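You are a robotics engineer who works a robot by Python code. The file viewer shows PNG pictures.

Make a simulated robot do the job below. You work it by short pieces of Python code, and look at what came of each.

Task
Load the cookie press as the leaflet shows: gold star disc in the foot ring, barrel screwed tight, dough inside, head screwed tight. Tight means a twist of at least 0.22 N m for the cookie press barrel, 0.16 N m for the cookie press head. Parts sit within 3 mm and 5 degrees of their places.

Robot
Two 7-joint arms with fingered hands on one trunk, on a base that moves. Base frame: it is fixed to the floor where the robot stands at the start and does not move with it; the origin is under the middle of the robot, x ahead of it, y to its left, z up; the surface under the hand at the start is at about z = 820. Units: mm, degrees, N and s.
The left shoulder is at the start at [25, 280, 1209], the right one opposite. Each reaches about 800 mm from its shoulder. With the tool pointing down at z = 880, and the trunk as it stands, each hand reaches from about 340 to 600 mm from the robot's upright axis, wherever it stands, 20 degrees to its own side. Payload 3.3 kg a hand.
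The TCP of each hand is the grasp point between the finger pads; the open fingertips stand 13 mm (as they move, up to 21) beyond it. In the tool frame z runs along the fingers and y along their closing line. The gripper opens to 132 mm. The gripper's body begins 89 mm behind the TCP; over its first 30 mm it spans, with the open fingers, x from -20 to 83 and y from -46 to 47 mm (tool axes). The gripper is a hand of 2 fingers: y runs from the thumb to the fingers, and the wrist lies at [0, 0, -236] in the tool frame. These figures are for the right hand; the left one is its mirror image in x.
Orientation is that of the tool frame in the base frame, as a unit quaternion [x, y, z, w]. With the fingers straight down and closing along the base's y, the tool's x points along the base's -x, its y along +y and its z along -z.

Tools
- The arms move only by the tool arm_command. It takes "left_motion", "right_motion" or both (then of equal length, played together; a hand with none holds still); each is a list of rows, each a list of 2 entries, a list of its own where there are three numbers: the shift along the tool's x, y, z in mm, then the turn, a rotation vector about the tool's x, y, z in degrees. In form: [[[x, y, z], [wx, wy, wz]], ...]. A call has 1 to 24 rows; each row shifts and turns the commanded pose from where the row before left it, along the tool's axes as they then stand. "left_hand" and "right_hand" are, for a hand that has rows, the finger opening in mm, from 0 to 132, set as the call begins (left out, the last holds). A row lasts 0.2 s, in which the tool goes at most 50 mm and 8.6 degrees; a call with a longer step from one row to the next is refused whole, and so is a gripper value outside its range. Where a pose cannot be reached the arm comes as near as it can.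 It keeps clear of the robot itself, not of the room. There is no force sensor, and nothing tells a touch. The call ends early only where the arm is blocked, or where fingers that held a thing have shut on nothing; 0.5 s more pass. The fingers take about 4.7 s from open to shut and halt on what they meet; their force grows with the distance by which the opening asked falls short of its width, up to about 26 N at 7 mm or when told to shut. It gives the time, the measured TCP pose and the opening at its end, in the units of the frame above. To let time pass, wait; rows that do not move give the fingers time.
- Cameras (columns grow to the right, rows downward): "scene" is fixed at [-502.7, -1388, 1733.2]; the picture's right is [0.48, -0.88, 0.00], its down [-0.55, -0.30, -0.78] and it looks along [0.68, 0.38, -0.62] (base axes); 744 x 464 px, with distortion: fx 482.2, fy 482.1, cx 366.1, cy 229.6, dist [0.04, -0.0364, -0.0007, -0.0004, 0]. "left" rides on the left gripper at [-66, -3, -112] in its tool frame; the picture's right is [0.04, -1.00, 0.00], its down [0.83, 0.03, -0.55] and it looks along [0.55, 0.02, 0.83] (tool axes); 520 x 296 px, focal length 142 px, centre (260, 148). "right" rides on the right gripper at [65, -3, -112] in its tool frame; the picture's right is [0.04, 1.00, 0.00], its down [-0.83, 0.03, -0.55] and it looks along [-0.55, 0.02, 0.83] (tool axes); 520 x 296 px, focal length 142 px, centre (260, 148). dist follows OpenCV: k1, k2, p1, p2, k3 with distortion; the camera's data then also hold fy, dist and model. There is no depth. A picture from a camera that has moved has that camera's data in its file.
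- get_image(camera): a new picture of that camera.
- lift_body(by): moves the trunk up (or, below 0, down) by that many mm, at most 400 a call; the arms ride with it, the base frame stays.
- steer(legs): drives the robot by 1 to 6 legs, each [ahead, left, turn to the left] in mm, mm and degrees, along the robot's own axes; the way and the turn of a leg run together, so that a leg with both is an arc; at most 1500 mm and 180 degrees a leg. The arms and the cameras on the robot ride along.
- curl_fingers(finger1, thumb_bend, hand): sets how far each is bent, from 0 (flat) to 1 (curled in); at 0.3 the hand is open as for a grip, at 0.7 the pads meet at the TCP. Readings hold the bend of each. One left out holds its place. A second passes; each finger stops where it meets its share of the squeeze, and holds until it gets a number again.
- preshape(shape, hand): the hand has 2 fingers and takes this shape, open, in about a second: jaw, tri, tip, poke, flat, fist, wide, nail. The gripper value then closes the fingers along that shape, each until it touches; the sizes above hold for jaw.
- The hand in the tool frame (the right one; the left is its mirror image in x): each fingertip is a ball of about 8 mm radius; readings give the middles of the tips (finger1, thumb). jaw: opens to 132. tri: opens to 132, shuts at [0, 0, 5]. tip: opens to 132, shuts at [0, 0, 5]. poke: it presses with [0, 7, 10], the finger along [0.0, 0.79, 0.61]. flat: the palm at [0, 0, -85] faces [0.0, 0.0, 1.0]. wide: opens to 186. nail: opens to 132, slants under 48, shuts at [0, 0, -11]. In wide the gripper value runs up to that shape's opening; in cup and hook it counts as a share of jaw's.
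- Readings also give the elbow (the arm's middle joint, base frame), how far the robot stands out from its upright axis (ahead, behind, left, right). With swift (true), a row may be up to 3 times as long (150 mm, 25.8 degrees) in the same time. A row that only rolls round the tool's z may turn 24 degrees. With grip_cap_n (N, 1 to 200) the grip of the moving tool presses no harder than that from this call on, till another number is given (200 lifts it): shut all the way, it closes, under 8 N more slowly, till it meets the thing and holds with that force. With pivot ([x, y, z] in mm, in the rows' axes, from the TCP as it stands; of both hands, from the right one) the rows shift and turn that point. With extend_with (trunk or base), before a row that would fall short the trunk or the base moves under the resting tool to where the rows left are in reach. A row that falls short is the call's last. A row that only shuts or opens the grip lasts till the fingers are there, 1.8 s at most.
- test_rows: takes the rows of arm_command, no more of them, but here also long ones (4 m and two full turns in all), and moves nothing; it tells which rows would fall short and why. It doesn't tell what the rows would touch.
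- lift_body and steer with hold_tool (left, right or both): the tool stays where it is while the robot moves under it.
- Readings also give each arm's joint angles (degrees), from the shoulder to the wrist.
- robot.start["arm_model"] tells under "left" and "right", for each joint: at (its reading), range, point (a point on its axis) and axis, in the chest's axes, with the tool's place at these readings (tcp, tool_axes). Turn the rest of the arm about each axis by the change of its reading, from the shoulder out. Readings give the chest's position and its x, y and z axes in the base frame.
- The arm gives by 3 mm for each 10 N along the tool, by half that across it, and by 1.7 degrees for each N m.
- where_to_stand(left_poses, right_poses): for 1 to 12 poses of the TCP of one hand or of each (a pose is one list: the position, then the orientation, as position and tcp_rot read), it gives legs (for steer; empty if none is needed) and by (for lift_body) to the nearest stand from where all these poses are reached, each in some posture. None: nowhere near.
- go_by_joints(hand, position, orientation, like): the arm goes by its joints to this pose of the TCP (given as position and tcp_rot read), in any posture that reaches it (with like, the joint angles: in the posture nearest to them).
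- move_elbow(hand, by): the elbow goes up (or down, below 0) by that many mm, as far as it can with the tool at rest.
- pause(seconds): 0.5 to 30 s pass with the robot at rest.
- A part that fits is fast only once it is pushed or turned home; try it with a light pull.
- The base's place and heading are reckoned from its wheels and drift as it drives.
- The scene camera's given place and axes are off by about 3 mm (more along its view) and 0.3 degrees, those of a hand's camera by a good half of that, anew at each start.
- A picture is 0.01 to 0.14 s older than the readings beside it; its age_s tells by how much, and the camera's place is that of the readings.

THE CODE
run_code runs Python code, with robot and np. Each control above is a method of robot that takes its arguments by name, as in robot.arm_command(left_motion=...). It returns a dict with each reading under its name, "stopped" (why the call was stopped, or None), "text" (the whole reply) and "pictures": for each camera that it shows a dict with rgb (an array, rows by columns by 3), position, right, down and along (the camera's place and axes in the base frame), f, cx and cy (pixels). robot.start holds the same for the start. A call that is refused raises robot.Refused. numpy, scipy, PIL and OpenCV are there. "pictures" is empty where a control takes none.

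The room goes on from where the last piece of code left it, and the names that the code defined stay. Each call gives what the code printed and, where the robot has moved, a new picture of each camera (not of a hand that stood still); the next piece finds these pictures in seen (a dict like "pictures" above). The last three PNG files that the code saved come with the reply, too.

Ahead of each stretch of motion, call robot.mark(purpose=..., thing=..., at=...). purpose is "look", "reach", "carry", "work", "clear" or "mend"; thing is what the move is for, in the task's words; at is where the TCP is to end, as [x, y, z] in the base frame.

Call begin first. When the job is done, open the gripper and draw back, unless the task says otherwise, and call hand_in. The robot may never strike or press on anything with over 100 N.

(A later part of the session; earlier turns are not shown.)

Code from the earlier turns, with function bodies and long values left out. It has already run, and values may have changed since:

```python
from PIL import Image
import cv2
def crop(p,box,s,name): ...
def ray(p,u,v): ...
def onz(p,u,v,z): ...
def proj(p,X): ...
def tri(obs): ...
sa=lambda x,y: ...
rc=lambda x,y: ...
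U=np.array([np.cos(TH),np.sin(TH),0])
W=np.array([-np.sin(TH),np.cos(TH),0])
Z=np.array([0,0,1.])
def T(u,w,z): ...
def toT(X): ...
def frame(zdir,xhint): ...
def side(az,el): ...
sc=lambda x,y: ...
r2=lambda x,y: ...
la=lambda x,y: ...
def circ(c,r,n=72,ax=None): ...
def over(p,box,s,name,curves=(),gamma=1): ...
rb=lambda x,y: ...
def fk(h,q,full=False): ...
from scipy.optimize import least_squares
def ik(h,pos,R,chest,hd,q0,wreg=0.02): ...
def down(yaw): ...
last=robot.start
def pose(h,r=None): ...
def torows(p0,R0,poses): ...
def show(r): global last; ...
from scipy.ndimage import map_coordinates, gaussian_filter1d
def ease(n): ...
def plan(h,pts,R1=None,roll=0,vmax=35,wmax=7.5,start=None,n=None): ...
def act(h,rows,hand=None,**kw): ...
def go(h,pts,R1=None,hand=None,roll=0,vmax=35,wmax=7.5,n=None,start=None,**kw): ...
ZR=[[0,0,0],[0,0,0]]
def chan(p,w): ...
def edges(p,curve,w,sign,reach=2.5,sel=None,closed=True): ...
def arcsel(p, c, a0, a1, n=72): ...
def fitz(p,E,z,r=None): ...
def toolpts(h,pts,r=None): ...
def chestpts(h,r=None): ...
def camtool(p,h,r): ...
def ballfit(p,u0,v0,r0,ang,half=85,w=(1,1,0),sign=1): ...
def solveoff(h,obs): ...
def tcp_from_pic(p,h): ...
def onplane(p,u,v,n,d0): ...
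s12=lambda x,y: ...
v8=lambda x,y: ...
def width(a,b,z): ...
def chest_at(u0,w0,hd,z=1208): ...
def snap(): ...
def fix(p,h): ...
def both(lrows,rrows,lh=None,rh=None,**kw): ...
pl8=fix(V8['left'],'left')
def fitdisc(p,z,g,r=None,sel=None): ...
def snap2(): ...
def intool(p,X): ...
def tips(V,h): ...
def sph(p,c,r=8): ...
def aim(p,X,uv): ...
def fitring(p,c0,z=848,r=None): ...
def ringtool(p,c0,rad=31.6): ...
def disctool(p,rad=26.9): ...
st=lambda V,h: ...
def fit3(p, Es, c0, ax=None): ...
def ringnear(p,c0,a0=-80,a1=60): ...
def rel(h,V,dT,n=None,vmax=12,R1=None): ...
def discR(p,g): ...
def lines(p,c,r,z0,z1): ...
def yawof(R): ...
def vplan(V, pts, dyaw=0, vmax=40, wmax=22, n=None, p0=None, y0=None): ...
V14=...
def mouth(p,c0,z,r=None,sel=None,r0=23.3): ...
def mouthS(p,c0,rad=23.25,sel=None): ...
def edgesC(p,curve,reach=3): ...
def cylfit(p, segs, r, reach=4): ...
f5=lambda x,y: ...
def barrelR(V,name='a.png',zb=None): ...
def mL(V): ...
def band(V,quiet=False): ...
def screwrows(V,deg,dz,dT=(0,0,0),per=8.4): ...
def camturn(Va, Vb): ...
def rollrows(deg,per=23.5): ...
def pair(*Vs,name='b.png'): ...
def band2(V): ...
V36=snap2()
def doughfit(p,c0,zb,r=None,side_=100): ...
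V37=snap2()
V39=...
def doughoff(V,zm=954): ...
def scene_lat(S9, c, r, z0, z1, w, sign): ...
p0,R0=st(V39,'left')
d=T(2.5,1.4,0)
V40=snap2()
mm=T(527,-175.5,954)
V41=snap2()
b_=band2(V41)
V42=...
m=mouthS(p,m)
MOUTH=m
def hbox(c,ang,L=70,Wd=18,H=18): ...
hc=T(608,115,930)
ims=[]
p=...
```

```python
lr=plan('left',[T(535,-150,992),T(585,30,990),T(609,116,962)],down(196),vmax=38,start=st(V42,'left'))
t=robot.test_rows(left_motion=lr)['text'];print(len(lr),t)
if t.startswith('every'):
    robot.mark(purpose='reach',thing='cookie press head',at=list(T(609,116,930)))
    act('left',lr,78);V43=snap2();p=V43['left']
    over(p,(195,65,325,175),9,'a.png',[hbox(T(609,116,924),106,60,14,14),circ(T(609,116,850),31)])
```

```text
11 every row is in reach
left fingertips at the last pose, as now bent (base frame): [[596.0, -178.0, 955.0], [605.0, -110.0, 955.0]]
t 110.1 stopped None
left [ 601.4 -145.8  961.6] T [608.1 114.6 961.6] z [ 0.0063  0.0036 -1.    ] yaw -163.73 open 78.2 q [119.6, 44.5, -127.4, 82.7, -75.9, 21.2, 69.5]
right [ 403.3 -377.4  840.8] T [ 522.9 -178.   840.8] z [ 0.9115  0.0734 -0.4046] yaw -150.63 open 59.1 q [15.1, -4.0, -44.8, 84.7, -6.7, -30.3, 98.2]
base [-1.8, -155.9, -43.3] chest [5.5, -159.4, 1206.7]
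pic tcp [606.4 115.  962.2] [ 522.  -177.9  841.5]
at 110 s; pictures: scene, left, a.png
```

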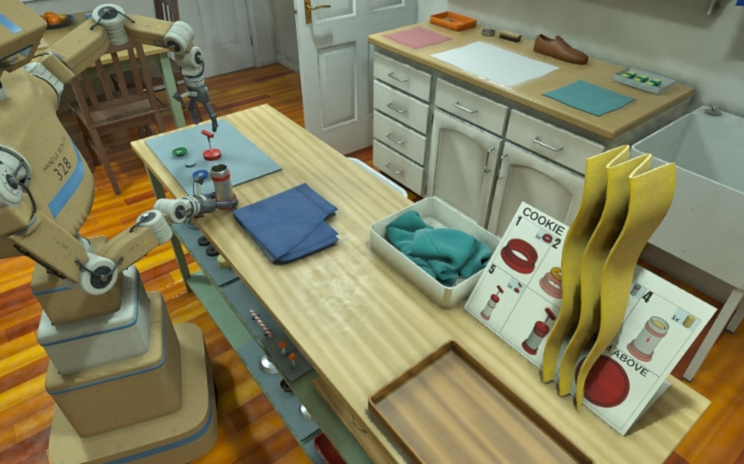

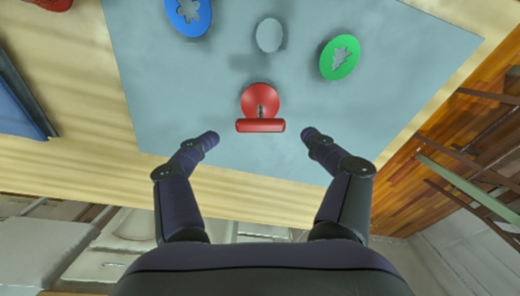

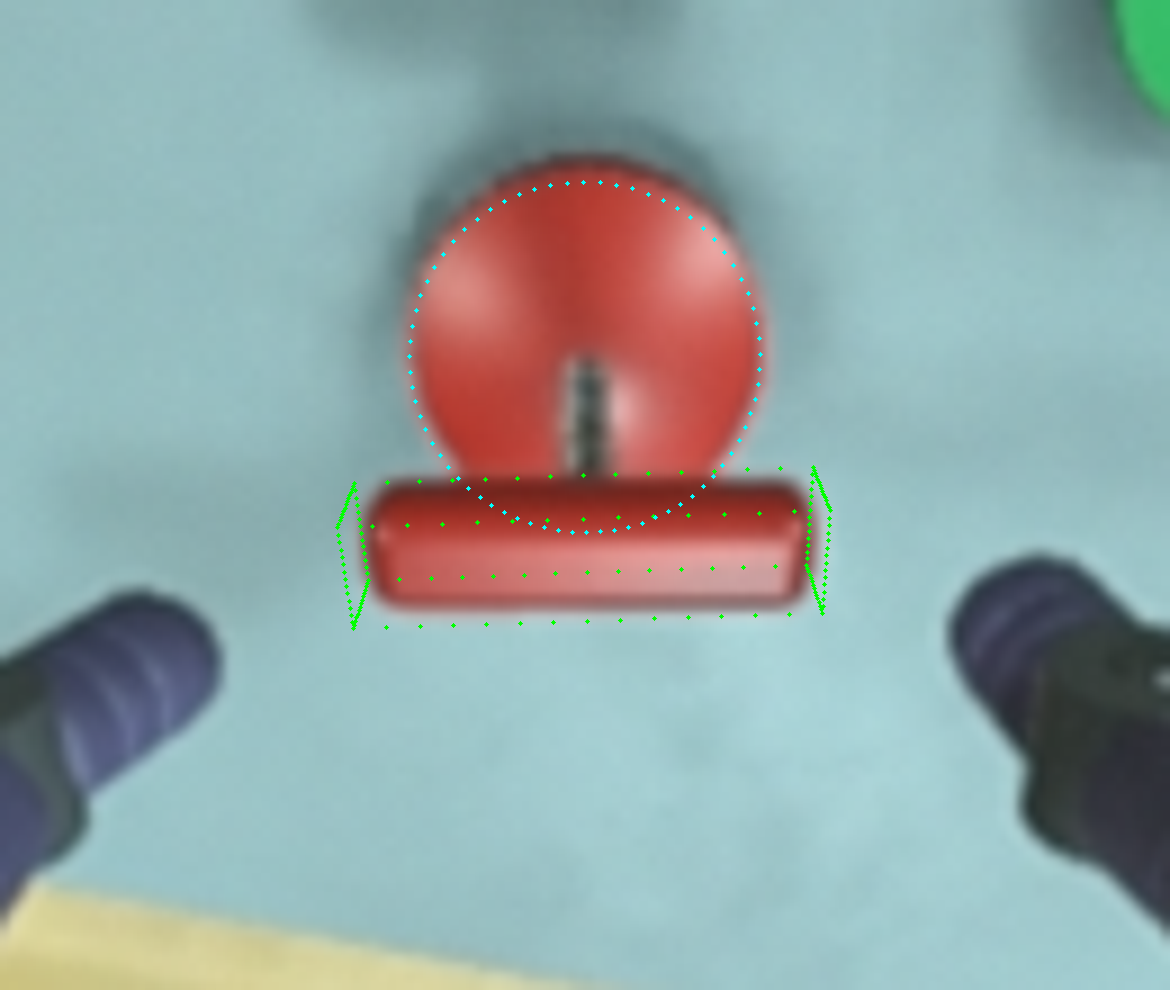

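```python
def redcontour(p,box):
    im=chan(p,[1,-1,0])[box[1]:box[3],box[0]:box[2]];big=cv2.resize(im,None,fx=4,fy=4,interpolation=cv2.INTER_CUBIC)
    cs,_=cv2.findContours((big>22).astype(np.uint8),cv2.RETR_EXTERNAL,cv2.CHAIN_APPROX_NONE)
    E=np.vstack([c_[:,0] for c_ in cs if len(c_)>60]).astype(float);E=(E+.5)/4-.5+box[:2]
    return E[(E[:,0]>box[0]+2)&(E[:,1]>box[1]+2)&(E[:,0]<box[2]-3)&(E[:,1]<box[3]-3)]
def sdfmin(p,D,c,ang,L,Wd,H,rr):
    a=np.radians(ang);e=np.cos(a)*U+np.sin(a)*W;M=np.array([e,np.cross(Z,e),Z]);o=M@(p['position']-c);Dl=D@M.T
    t=(-(Dl@o))[:,None]+np.linspace(-35,35,141)[None];Q=np.abs(o+Dl[:,None,:]*t[...,None])-(np.array([L,Wd,H])/2-rr)
    return (np.linalg.norm(np.maximum(Q,0),axis=2)+np.minimum(Q.max(2),0)).min(1)-rr
def capmin(p,D,c,r,h):
    o=p['position']-c;t=(-(D@o))[:,None]+np.linspace(-45,45,361)[None];X=o+D[:,None,:]*t[...,None]
    Q=np.stack([np.linalg.norm(X[...,:2],axis=2)-r,np.abs(X[...,2]-h/2)-h/2],2)
    return (np.linalg.norm(np.maximum(Q,0),axis=2)+np.minimum(Q.max(2),0)).min(1)
def headfit(views,x0):
    data=[]
    for p,box in views:
        E=redcontour(p,np.array(box));E=E[::max(1,len(E)//130)];data.append((p,np.array([ray(p,*e)[1] for e in E])))
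    def f(x):
        out=[]
        for i,(p,D) in enumerate(data):
            c_=x[:3]+x[11+3*i:14+3*i]
            out.append(np.minimum(sdfmin(p,D,c_,*x[3:8]),capmin(p,D,c_-[0,0,x[8]],x[9],x[10])))
        return np.concatenate(out+[x[11:]*.25,x[11:]*.25,x[11:]*.25,x[11:]*.25])
    s=least_squares(f,np.r_[x0[:11],np.zeros(3*len(data))],loss='soft_l1',f_scale=.4,diff_step=None,x_scale=1.,max_nfev=40)
    x=s.x;print('c',toT(x[:3]),'ang,L,W,H,r',x[3:8],'drop,R,h',x[8:11],'res',np.median(np.abs(s.fun)).round(2));print(x[11:].reshape(-1,3));return x
views=[(V43['left'],(220,70,300,145)),(pl8,(70,15,240,152)),(V36['left'],(280,0,400,70)),(V37['left'],(290,0,460,70))]
hx=headfit(views,np.r_[T(609,116,924),104,56,14,14,4,96,31.5,20])
print(intool(V43['left'],hx[:3]+hx[11:14]))
```

```text
c [596.3  99.6 955.2] ang,L,W,H,r [104.18  41.41  10.78  10.15   3.57] drop,R,h [52.63 29.78  0.08] res 0.05
[[-0.03 13.51  9.11]
 [-0.48  1.92 -8.08]
 [ 6.44 -2.24  1.45]
 [-1.41 -4.76 -1.47]]
[-15.9   -1.45  -2.22]
at 110 s; pictures: none, as the robot has not moved
```

```python
def headfit(views,x0):
    data=[]
    for p,box in views:
        E=redcontour(p,np.array(box));E=E[::max(1,len(E)//100)];data.append((p,np.array([ray(p,*e)[1] for e in E])))
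    def f(x):
        out=[]
        for i,(p,D) in enumerate(data):
            c_=x[:3]+x[11+3*i:14+3*i];cb=c_-[0,0,x[8]]
            out.append(np.minimum(sdfmin(p,D,c_,*x[3:8])*150/np.linalg.norm(c_-p['position']),capmin(p,D,cb,x[9],x[10])*150/np.linalg.norm(cb-p['position']))-.4)
        r=np.concatenate(out);r=np.sign(r)*np.sqrt(2*.16*(np.sqrt(1+r*r/.16)-1))
        return np.r_[r,x[11:]*.7]
    s=least_squares(f,np.r_[x0[:11],np.zeros(3*len(data))],max_nfev=40)
    x=s.x;print('c',toT(x[:3]),'ang,L,W,H,r',x[3:8],'drop,R,h',x[8:11],'res',np.median(np.abs(s.fun)).round(2));print(x[11:].reshape(-1,3));return x
hx=headfit(views,np.r_[T(609,116,924),104,56,14,14,4,96,31.5,20])
print(intool(V43['left'],hx[:3]+hx[11:14]))
```

```text
c [608.2 115.6 927.1] ang,L,W,H,r [104.44  54.71  12.73  13.93   3.85] drop,R,h [    76.3  286902.24     -0.92] res 0.05
[[-0.4   0.71 -0.87]
 [-0.32 -0.43  0.62]
 [ 0.72 -0.    0.27]
 [-0.   -0.28 -0.02]]
[ 1.24 -0.7  35.94]
at 110 s; pictures: none, as the robot has not moved
```

```python
def headfit(views,x0):
    data=[]
    for p,box in views:
        E=redcontour(p,np.array(box));E=E[::max(1,len(E)//100)];data.append((p,np.array([ray(p,*e)[1] for e in E])))
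    x0=np.r_[x0[:11],np.zeros(3*len(data))]
    def f(dx):
        x=x0+dx;out=[]
        for i,(p,D) in enumerate(data):
            c_=x[:3]+x[11+3*i:14+3*i];cb=c_-[0,0,x[8]]
            out.append(np.minimum(sdfmin(p,D,c_,*x[3:8])*150/np.linalg.norm(c_-p['position']),capmin(p,D,cb,x[9],x[10])*150/np.linalg.norm(cb-p['position']))-.4)
        r=np.concatenate(out);r=np.sign(r)*np.sqrt(2*.16*(np.sqrt(1+r*r/.16)-1))
        return np.r_[r,x[11:]*.7]
    B=np.r_[6,6,8,5,5,4,4,2,8,2.5,7,np.full(3*len(data),5.)]
    s=least_squares(f,np.zeros(len(x0)),bounds=(-B,B),max_nfev=50)
    x=x0+s.x;print('c',toT(x[:3]),'ang,L,W,H,r',x[3:8],'drop,R,h',x[8:11],'res',np.median(np.abs(s.fun)).round(2));print(x[11:].reshape(-1,3));return x
hx=headfit(views,np.r_[T(608.5,116,926),104.4,55,13.5,14,4,97,31.5,20])
print(intool(V43['left'],hx[:3]+hx[11:14]))
```

```text
c [610.8 118.  921.7] ang,L,W,H,r [104.21  57.39  13.92  15.13   4.22] drop,R,h [90.77 31.7  13.  ] res 0.16
[[-1.23 -0.73 -1.34]
 [ 0.28 -0.06  1.51]
 [ 0.35  0.1   0.71]
 [ 0.74  0.7  -0.94]]
[ 3.71 -0.68 41.82]
at 110 s; pictures: none, as the robot has not moved
```

```python
act('left',plan('left',[T(608.7,116.8,930)],down(194.3),n=4,vmax=20,start=st(V43,'left')),70)
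V44=snap2();p=V44['left']
hx2=headfit([(p,(220,72,300,160))]+views,np.r_[T(609.5,117,923),104.3,56.5,13.7,14.5,4,93,31.7,15])
print(intool(p,hx2[:3]+hx2[11:14]),last['left_fingertips'])
hx3=headfit([(p,(220,72,300,160)),views[0]],np.r_[T(609.5,117,923),104.3,56.5,13.7,14.5,4,93,31.7,15])
print(intool(p,hx3[:3]+hx3[11:14]))
over(p,(195,65,325,175),9,'a.png',[sph(p,t) for t in tips(V44,'left')])
S_=V44['scene'];over(S_,(185,105,235,170),16,'b.png',[sph(S_,t) for t in tips(V44,'left')]+[hbox(hx2[:3]+hx2[11:14],*hx2[3:7])])
crop(S_,(185,105,235,170),16,'c.png')
```

```text
t 111.3 stopped None
left [ 603.3 -146.1  929.5] T [610.  115.1 929.5] z [-0.0042 -0.0017 -1.    ] yaw -165.46 open 70.3 q [115.0, 44.8, -127.5, 81.6, -72.3, 19.3, 67.7]
right [ 403.4 -377.4  840.8] T [ 523.  -178.   840.8] z [ 0.9115  0.0734 -0.4046] yaw -150.63 open 59.1 q [15.1, -4.0, -44.8, 84.7, -6.7, -30.3, 98.2]
base [-1.8, -155.9, -43.3] chest [5.6, -159.2, 1206.7]
pic tcp [610.  116.5 929.6] [ 522.  -177.9  841.5]
c [610.3 117.  923.3] ang,L,W,H,r [104.26  56.63  13.76  14.86   4.39] drop,R,h [85.86 31.65  8.  ] res 0.16
[[ 0.6  -0.92 -0.73]
 [-1.26  0.07 -0.95]
 [-0.18  0.13  1.37]
 [ 0.32  0.09  1.16]
 [ 0.51  0.63 -0.84]]
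[1.2  0.41 7.  ] [[-0.5, 42.8, 5.0], [0.6, -43.6, 4.9]]
c [609.7 116.4 923.8] ang,L,W,H,r [104.4   56.28  14.06  13.9    5.  ] drop,R,h [86.46 31.46  9.11] res 0.13
[[ 0.86 -0.46  0.11]
 [-0.87  0.46 -0.11]]
[0.66 0.38 5.67]
at 111 s; pictures: scene, left, a.png, b.png, c.png
```

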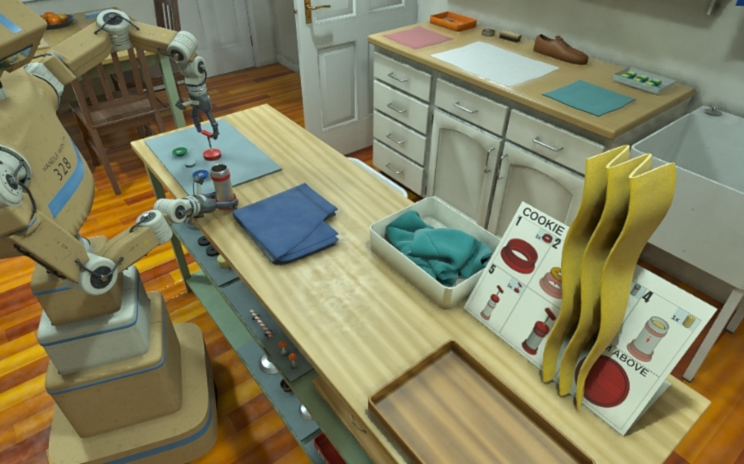

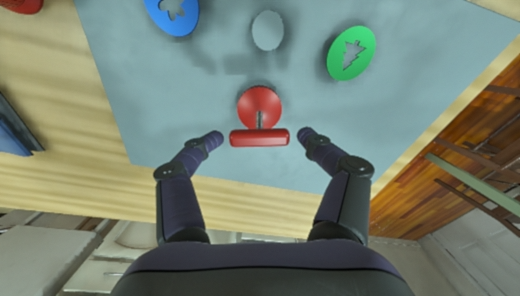

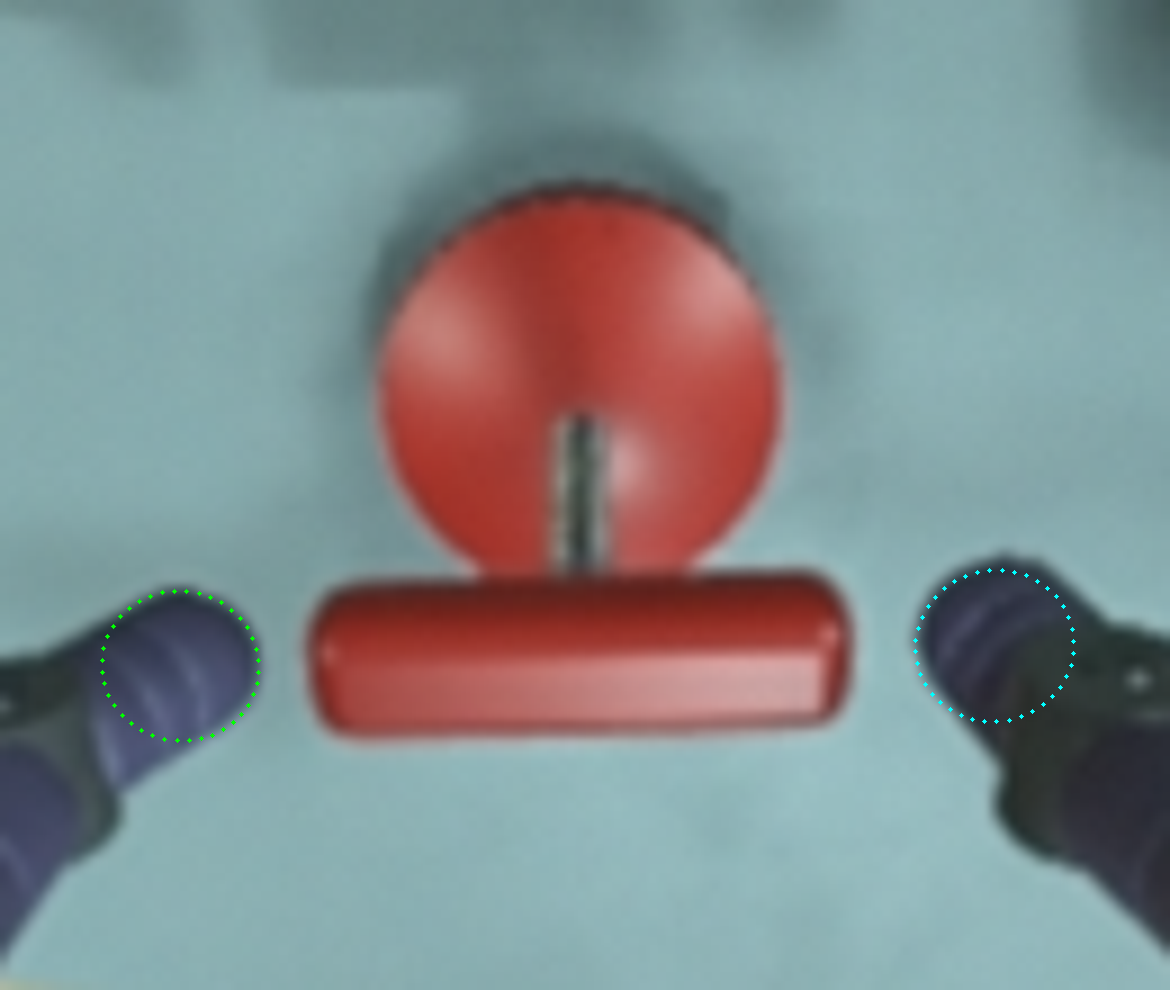

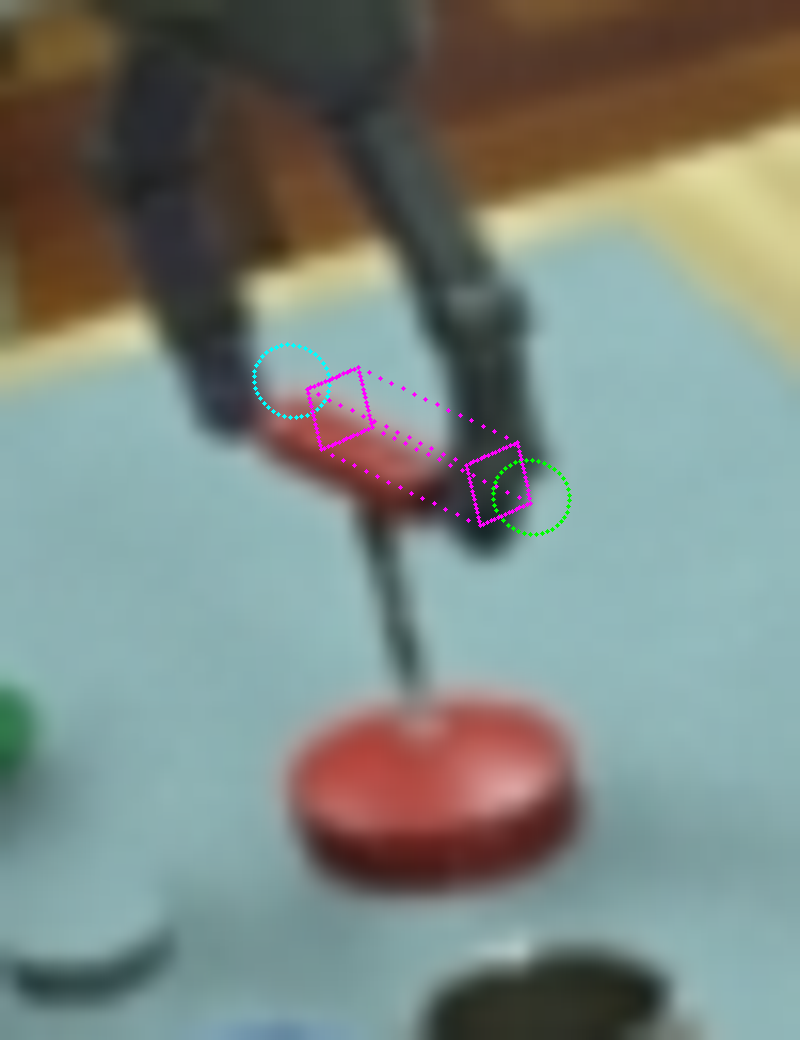

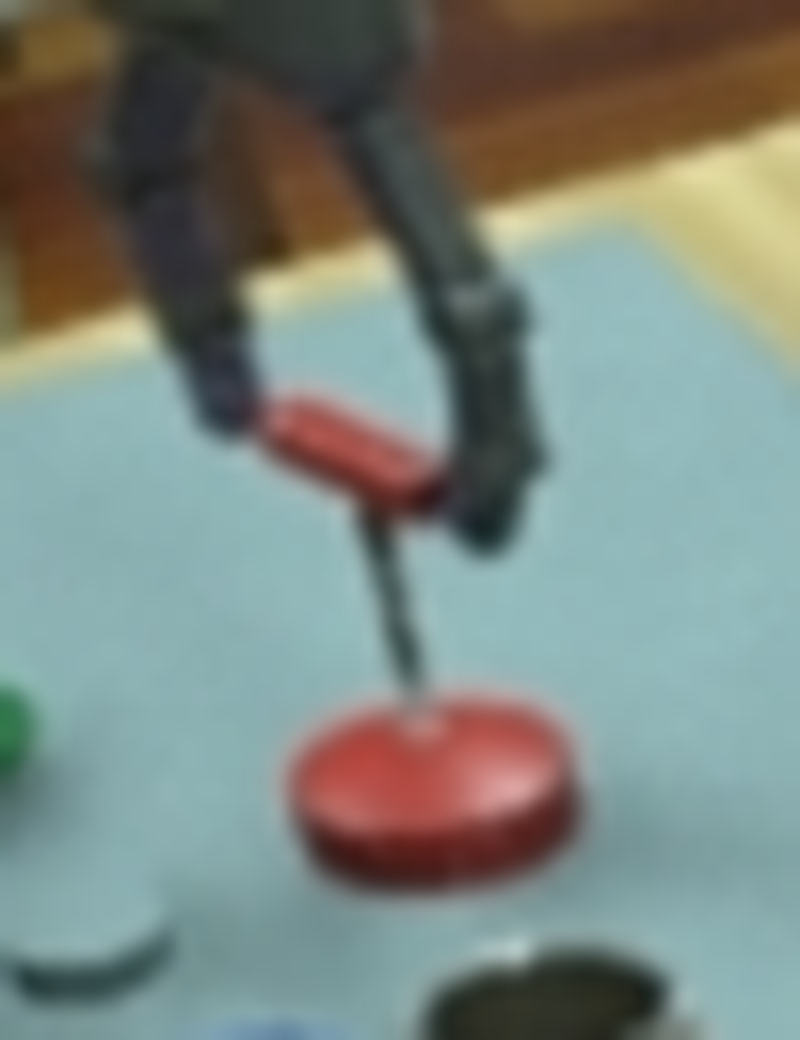

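```python
act('left',[[[.9,0,1.3],[0,0,0]],ZR,ZR],0,grip_cap_n=8)
V45=snap2();print(last['left_fingertips'])
def hpix(V):
    im=chan(V['left'],[1,-1,0]);out=[]
    for u in (236,284):
        v=im[120:165,u-1:u+2].mean(1)>25;k=np.where(v)[0];out.append((120+k.min(),120+k.max()) if len(k) else None)
    return out
print(hpix(V44),hpix(V45))
crop(V45['left'],(205,70,315,170),7,'b.png')
p0,R0=st(V45,'left');up=[(p0+[0,0,6],R0),(p0+[0,0,22],R0)]
lr=torows(p0,R0,up)+plan('left',[T(598,80,1005),T(560,-50,1062),T(527,-175.8,1068)],down(255),vmax=32,start=up[-1])
t=robot.test_rows(left_motion=lr)['text'];print(len(lr),t)
if t.startswith('every') and 51<last['left_opening']<58:
    robot.mark(purpose='carry',thing='cookie press head',at=list(T(527,-175.8,1046)))
    act('left',lr);V46=snap2();print(hpix(V46),last['left_fingertips'])
    crop(V46['left'],(205,60,315,170),10,'a.png');crop(V46['scene'],(180,110,270,220),10,'c.png')
```

```text
t 112.3 stopped None
left [ 604.6 -144.9  927.7] T [610.7 116.7 927.7] z [-0.0022 -0.0018 -1.    ] yaw -165.46 open 54.6 q [114.9, 44.9, -127.6, 81.5, -72.1, 19.2, 67.7]
right [ 403.4 -377.4  840.8] T [ 523.  -178.   840.8] z [ 0.9115  0.0734 -0.4046] yaw -150.63 open 59.1 q [15.1, -4.0, -44.8, 84.7, -6.7, -30.3, 98.2]
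base [-1.8, -155.9, -43.3] chest [5.6, -159.3, 1206.7]
pic tcp [609.  116.3 929.4] [ 522.  -177.9  841.5]
[[0.5, 35.5, 5.2], [0.2, -35.7, 4.6]]
[(np.int64(130), np.int64(146)), (np.int64(129), np.int64(144))] [(np.int64(130), np.int64(147)), (np.int64(129), np.int64(144))]
15 every row is in reach
left fingertips at the last pose, as now bent (base frame): [[436.0, -399.0, 1061.0], [381.0, -353.0, 1061.0]]
t 115.9 stopped None
left [ 408.4 -377.9 1066.6] T [ 527.7 -176.4 1066.6] z [-0.0046 -0.0044 -1.    ] yaw -105.29 open 53.4 q [127.9, -2.0, -123.0, 67.2, -73.9, 46.5, 158.8]
right [ 403.  -377.9  840.9] T [ 522.8 -178.6  840.9] z [ 0.9115  0.0734 -0.4046] yaw -150.63 open 59.1 q [15.1, -4.1, -44.9, 84.3, -6.5, -30.0, 98.1]
base [-1.8, -155.9, -43.3] chest [4.3, -161.6, 1210.0]
pic tcp [ 527.6 -174.1 1066.9] [ 521.9 -178.5  841.5]
[(np.int64(130), np.int64(147)), (np.int64(129), np.int64(146))] [[-0.8, 34.9, 4.9], [0.4, -34.3, 4.3]]
at 116 s; pictures: scene, left, b.png, a.png, c.png
```

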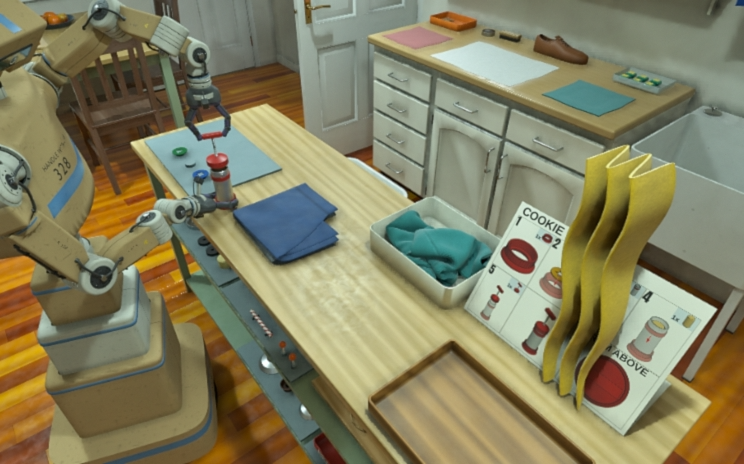

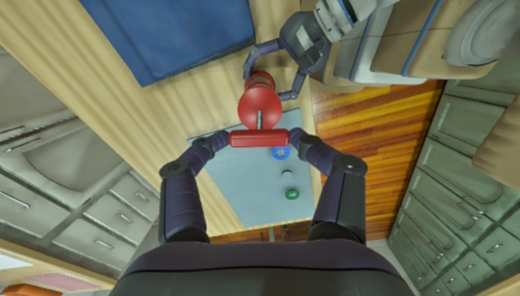

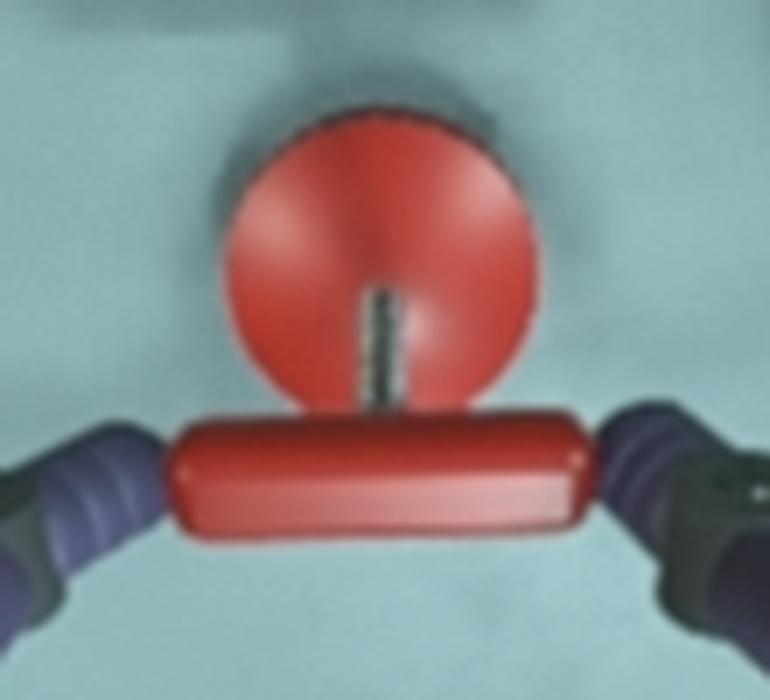

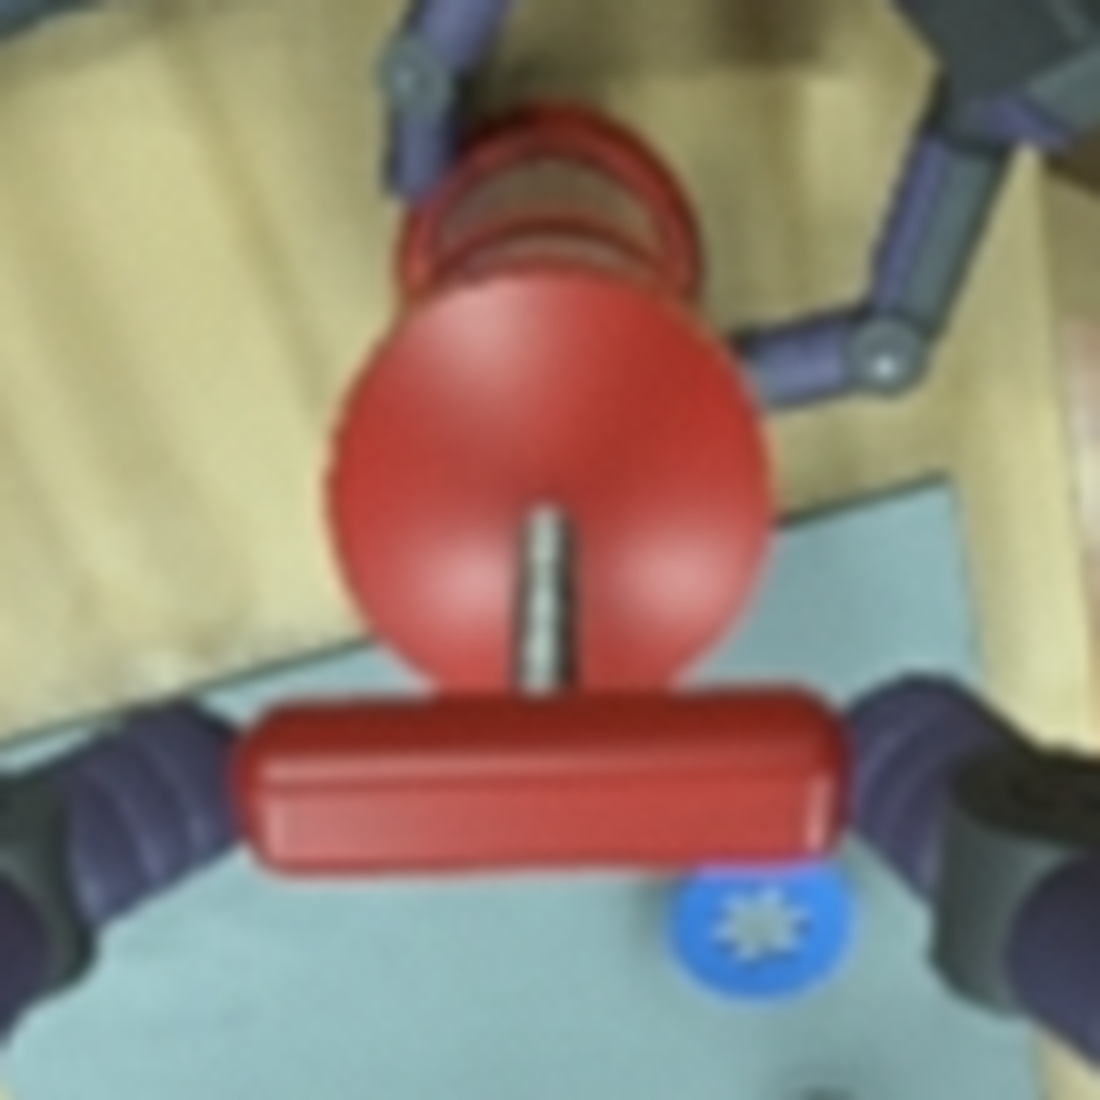

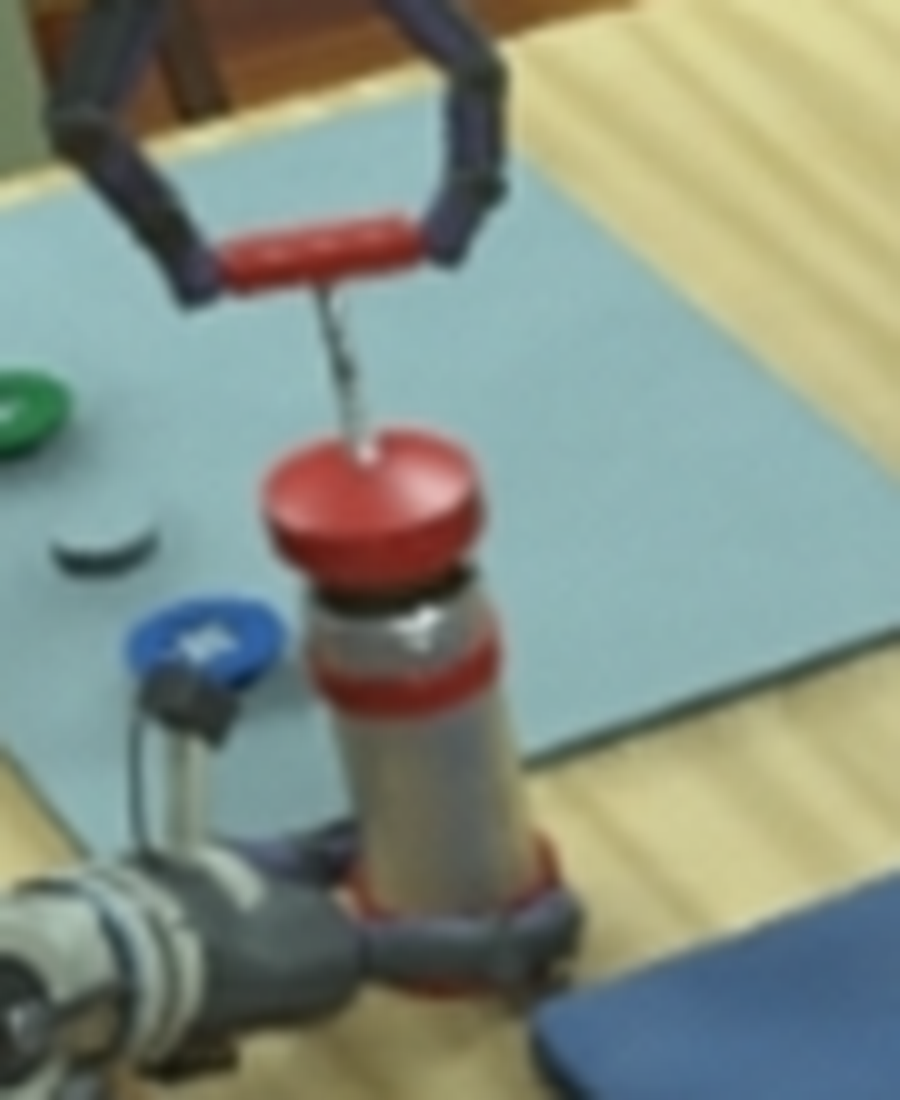

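```python
def axisL(V,a0=-40,a1=40,fl=(-20,85)):
    p=V['left'];c_=T(527,-175.5,933.5);cf=T(527,-175.5,824)
    for i in range(3):
        E=edges(p,circ(c_,26.5),[1,-1,0],1,1.5,sel=arcsel(p,c_,a0,a1));c_=fitz(p,E,933.5,26.5)[0]
        E=edges(p,circ(cf,35.7),[-1,1,0],1,2,sel=arcsel(p,cf,*fl)|arcsel(p,cf,-88,-68));cf=fitz(p,E,824,35.7)[0]
    return c_,cf
def capL(V):
    p=V['left'];c_=p['tcp']+p['R'].apply([0,0,82])
    for i in range(2):
        E=edges(p,circ(c_,31.7),[-1,1,0],1,2,sel=arcsel(p,c_,50,135)|arcsel(p,c_,-135,-50)|arcsel(p,c_,-20,20));a=fitz(p,E,c_[2]);c_=a[0]
    return a
a=axisL(V39,fl=(40,85));print('V39',toT(a[0]),toT(a[1]),'mouth 526.5 -174.4')
a=axisL(V42,fl=(40,75));print('V42',toT(a[0]),toT(a[1]),toT(MOUTH))
a=axisL(V46,-35,45);cp=capL(V46);print('V46',toT(a[0]),toT(a[1]),'cap',toT(cp[0]),cp[1:],intool(V46['left'],cp[0]),intool(V45['left'],capL(V45)[0]))
over(V46['left'],(230,62,290,130),16,'a.png',[circ(a[0],26.5),circ(a[1],35.7),circ(cp[0],cp[1])])
mm=T(526.5,-174.4,954)
print('cap',scene_lat(V46['scene'],mm,31.6,973,983,[1,-1,0],1),'band',scene_lat(V46['scene'],mm,27.5,921,929,[1,-1,0],1),'handle',scene_lat(V46['scene'],mm,28,1057,1062,[1,-1,0],1))
print(np.array2string(V46['left']['R'].apply([0,0,1]),precision=4))
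```

```text
V39 [ 527.2 -174.8  933.5] [ 525.5 -173.5  824. ] mouth 526.5 -174.4
V42 [ 526.7 -176.4  933.5] [ 525.5 -175.1  824. ] [ 526.5 -175.5  954.4]
V46 [ 527.  -176.4  933.5] [ 527.6 -174.1  824. ] cap [ 527.2 -174.   984.9] (np.float64(31.73), 0.28) [ 0.17 -0.37 82.  ] [-0.49  0.31 82.  ]
cap (np.float64(-5.73), np.float64(62.8), array([ 0.95, -0.3 ,  0.  ])) band (np.float64(-6.75), np.float64(59.5), array([ 0.95, -0.3 ,  0.  ])) handle (np.float64(-4.75), np.float64(56.5), array([ 0.95, -0.3 ,  0.  ]))
[-0.002  -0.0011 -1.    ]
at 116 s; pictures: a.png
```

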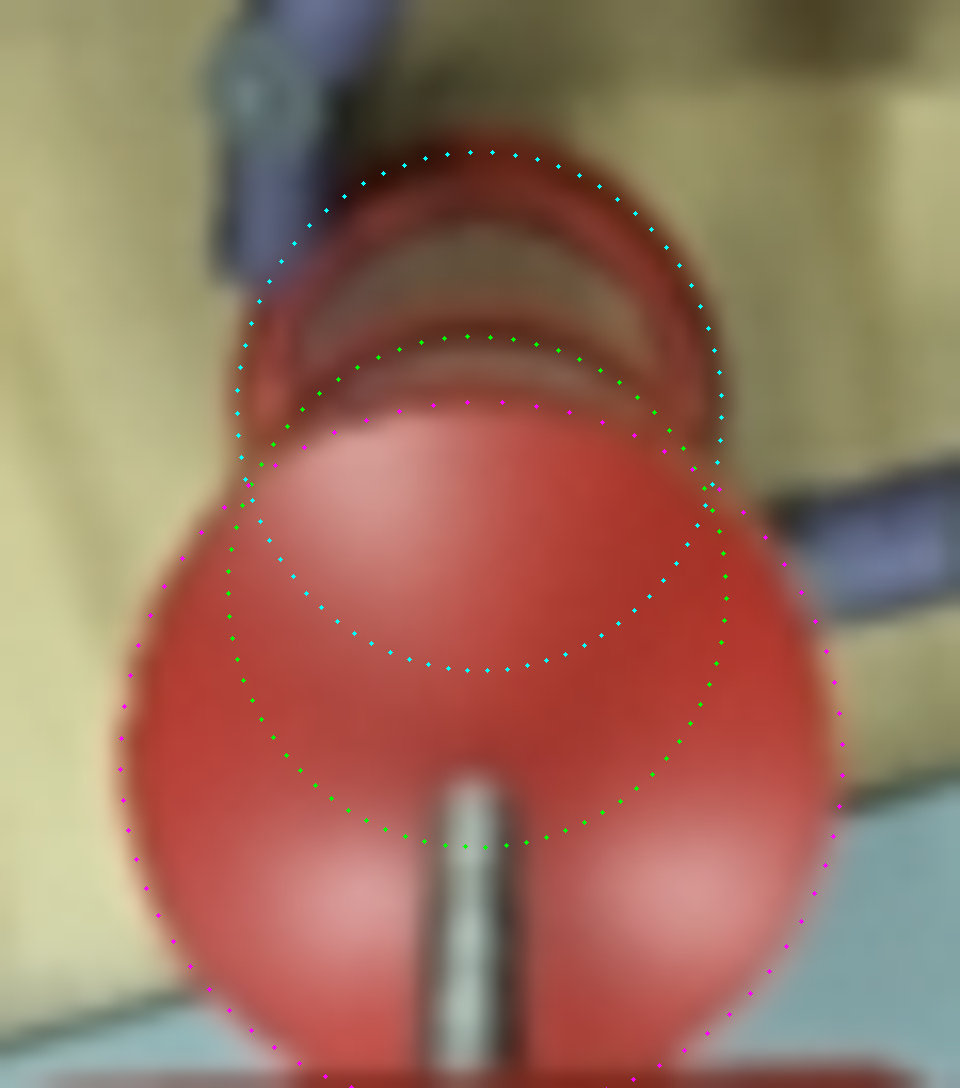

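```python
p0,R0=st(V46,'left');d=T(-.5,-2.1,0)
act('left',torows(p0,R0,[(p0+d*k-[0,0,z],R0) for k,z in [(.7,3),(1,8),(1,13),(1,16),(1,18.5)]]))
def capz(V):
    # height of the cap's far top edge and near lower edge in the scene picture (mm, relative)
    S_=V['scene'];d=T(526.5,-174.4,0)[:2]-S_['position'][:2];d/=np.linalg.norm(d);n=np.array([d[1],-d[0],0]);c_=T(526.5,-174.4,0)-6.3*n;d=np.r_[d,0]
    im=chan(S_,[1,-1,0]);zs=np.arange(935,1000,.2);v=0
    for a in np.radians([-40,-30,-20,20,30,40]):
        q=proj(S_,c_+31.6*(np.cos(a)*d+np.sin(a)*n)+np.outer(zs,Z));v=v+map_coordinates(im,[q[:,1],q[:,0]],order=3)
    return round(zs[np.argmin(gaussian_filter1d(v,12,order=1))],1)
def hstat(V,Vref):
    cp=capL(V);print('cap',toT(cp[0]),intool(V['left'],cp[0]),cp[1],'scene z',capz(V),'handle',hpix(V),'band',band2(V));camturn(Vref,V)
V47=snap2();print(capz(V46));hstat(V47,V46)
crop(V47['left'],(205,60,315,170),8,'a.png');crop(V47['scene'],(180,110,270,220),10,'c.png')
```

```text
t 117.9 stopped None
left [ 406.7 -377.3 1048.2] T [ 525.9 -176.5 1048.2] z [-0.0046 -0.0044 -1.    ] yaw -105.29 open 53.4 q [125.5, -0.7, -121.1, 69.7, -73.0, 42.6, 161.0]
right [ 403.  -377.9  840.9] T [ 522.8 -178.6  840.9] z [ 0.9115  0.0734 -0.4046] yaw -150.63 open 59.1 q [15.1, -4.1, -44.9, 84.3, -6.5, -30.0, 98.1]
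base [-1.8, -155.9, -43.3] chest [4.3, -161.7, 1210.0]
pic tcp [ 524.8 -175.8 1048.8] [ 521.9 -178.5  841.5]
985.6
cap [ 524.3 -175.8  966.8] [ 0.24 -0.35 82.  ] 31.7 scene z 965.6 handle [(np.int64(129), np.int64(147)), (np.int64(129), np.int64(146))] band [73.83 -0.63]
right hand turned [0.   0.   0.01] shift [ 0.04  0.01 -0.01] 73
at 118 s; pictures: scene, left, a.png, c.png
```

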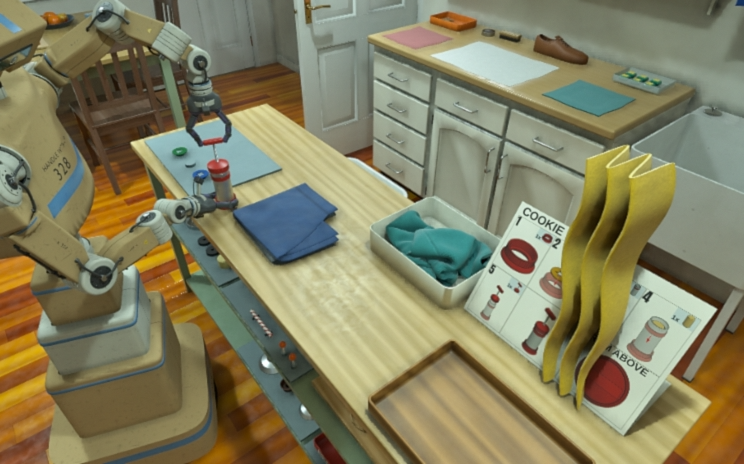

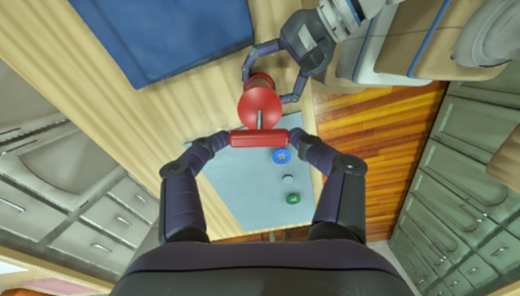

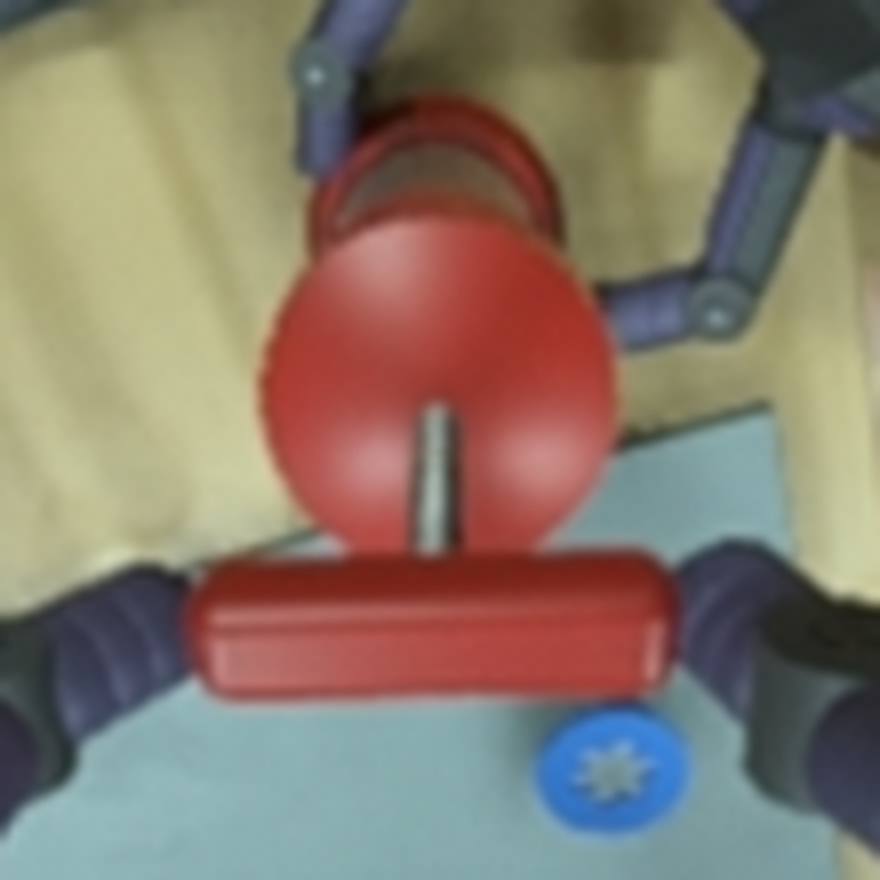

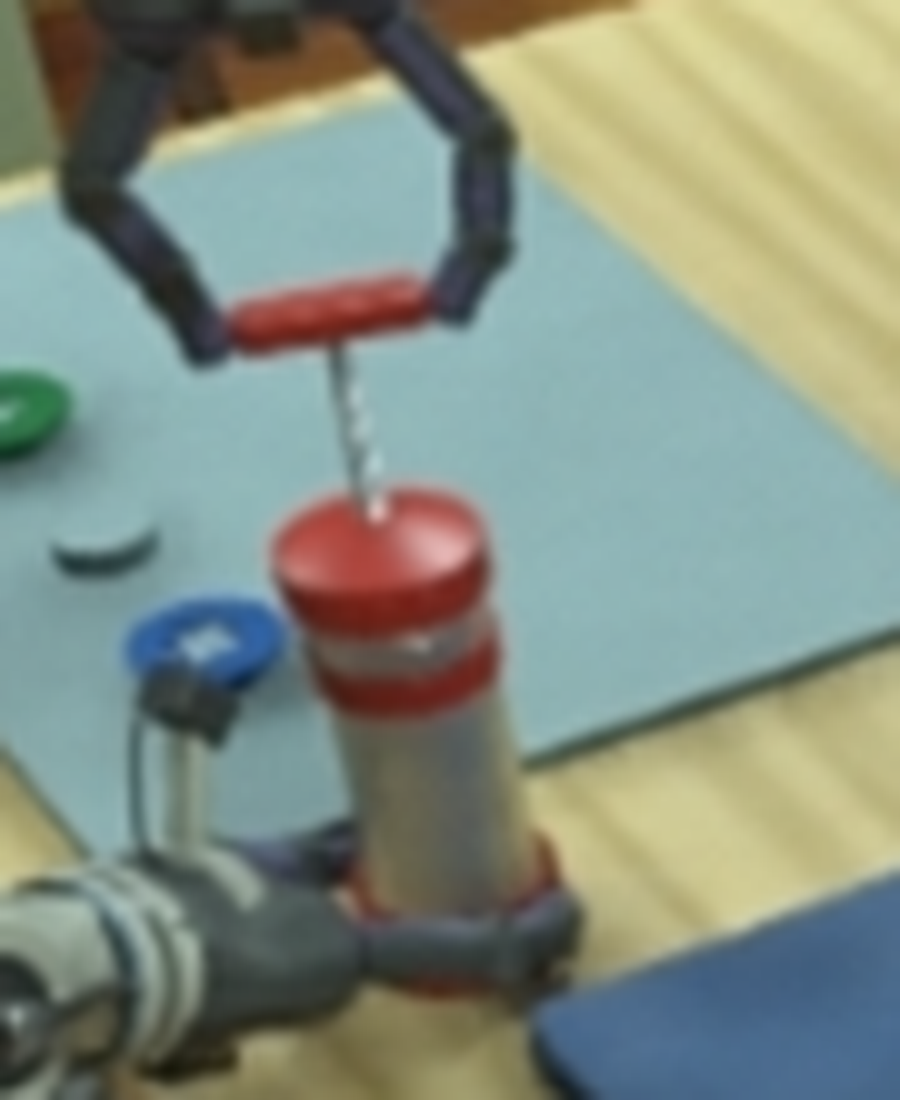

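```python
lat=scene_lat(V47['scene'],mm,31.6,955,964,[1,-1,0],1);print('cap',lat,'handle',scene_lat(V47['scene'],mm,28,1039,1044,[1,-1,0],1))
du=float(np.clip(-6.4-lat[0],-1,1));print(du)
robot.mark(purpose='work',thing='cookie press head',at=list(T(526.5,-176,1040)))
act('left',screwrows(V47,120,1.5,(du,0,-2.2)),grip_cap_n=11)
V48=snap2();hstat(V48,V47)
crop(V48['left'],(205,60,315,170),8,'a.png');crop(V48['scene'],(180,110,270,220),10,'c.png')
```

```text
cap (np.float64(-7.1), np.float64(63.5), array([ 0.95, -0.3 ,  0.  ])) handle (np.float64(-6.0), np.float64(56.5), array([ 0.95, -0.3 ,  0.  ]))
0.6999999999999993
t 121.5 stopped None
left [ 407.5 -377.2 1042.9] T [ 526.6 -176.1 1042.9] z [-0.0039 -0.0021 -1.    ] yaw 134.82 open 52.4 q [130.7, -2.1, -131.7, 75.5, -57.6, 48.3, 50.6]
right [ 403.  -377.9  840.9] T [ 522.8 -178.6  840.9] z [ 0.9117  0.0706 -0.4046] yaw -150.72 open 59.1 q [15.1, -4.1, -45.0, 84.6, -6.4, -30.3, 98.0]
base [-1.8, -155.9, -43.3] chest [4.1, -163.0, 1208.0]
pic tcp [ 526.3 -175.  1043.7] [ 521.9 -178.5  841.6]
cap [ 525.8 -175.2  961.7] [-0.17  0.31 82.  ] 31.65 scene z 962.0 handle [(np.int64(129), np.int64(147)), (np.int64(128), np.int64(146))] band [73.93 -0.1 ]
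right hand turned [-0.01 -0.03 -0.07] shift [-0.05  0.03 -0.04] 79
at 121 s; pictures: scene, left, a.png, c.png
```

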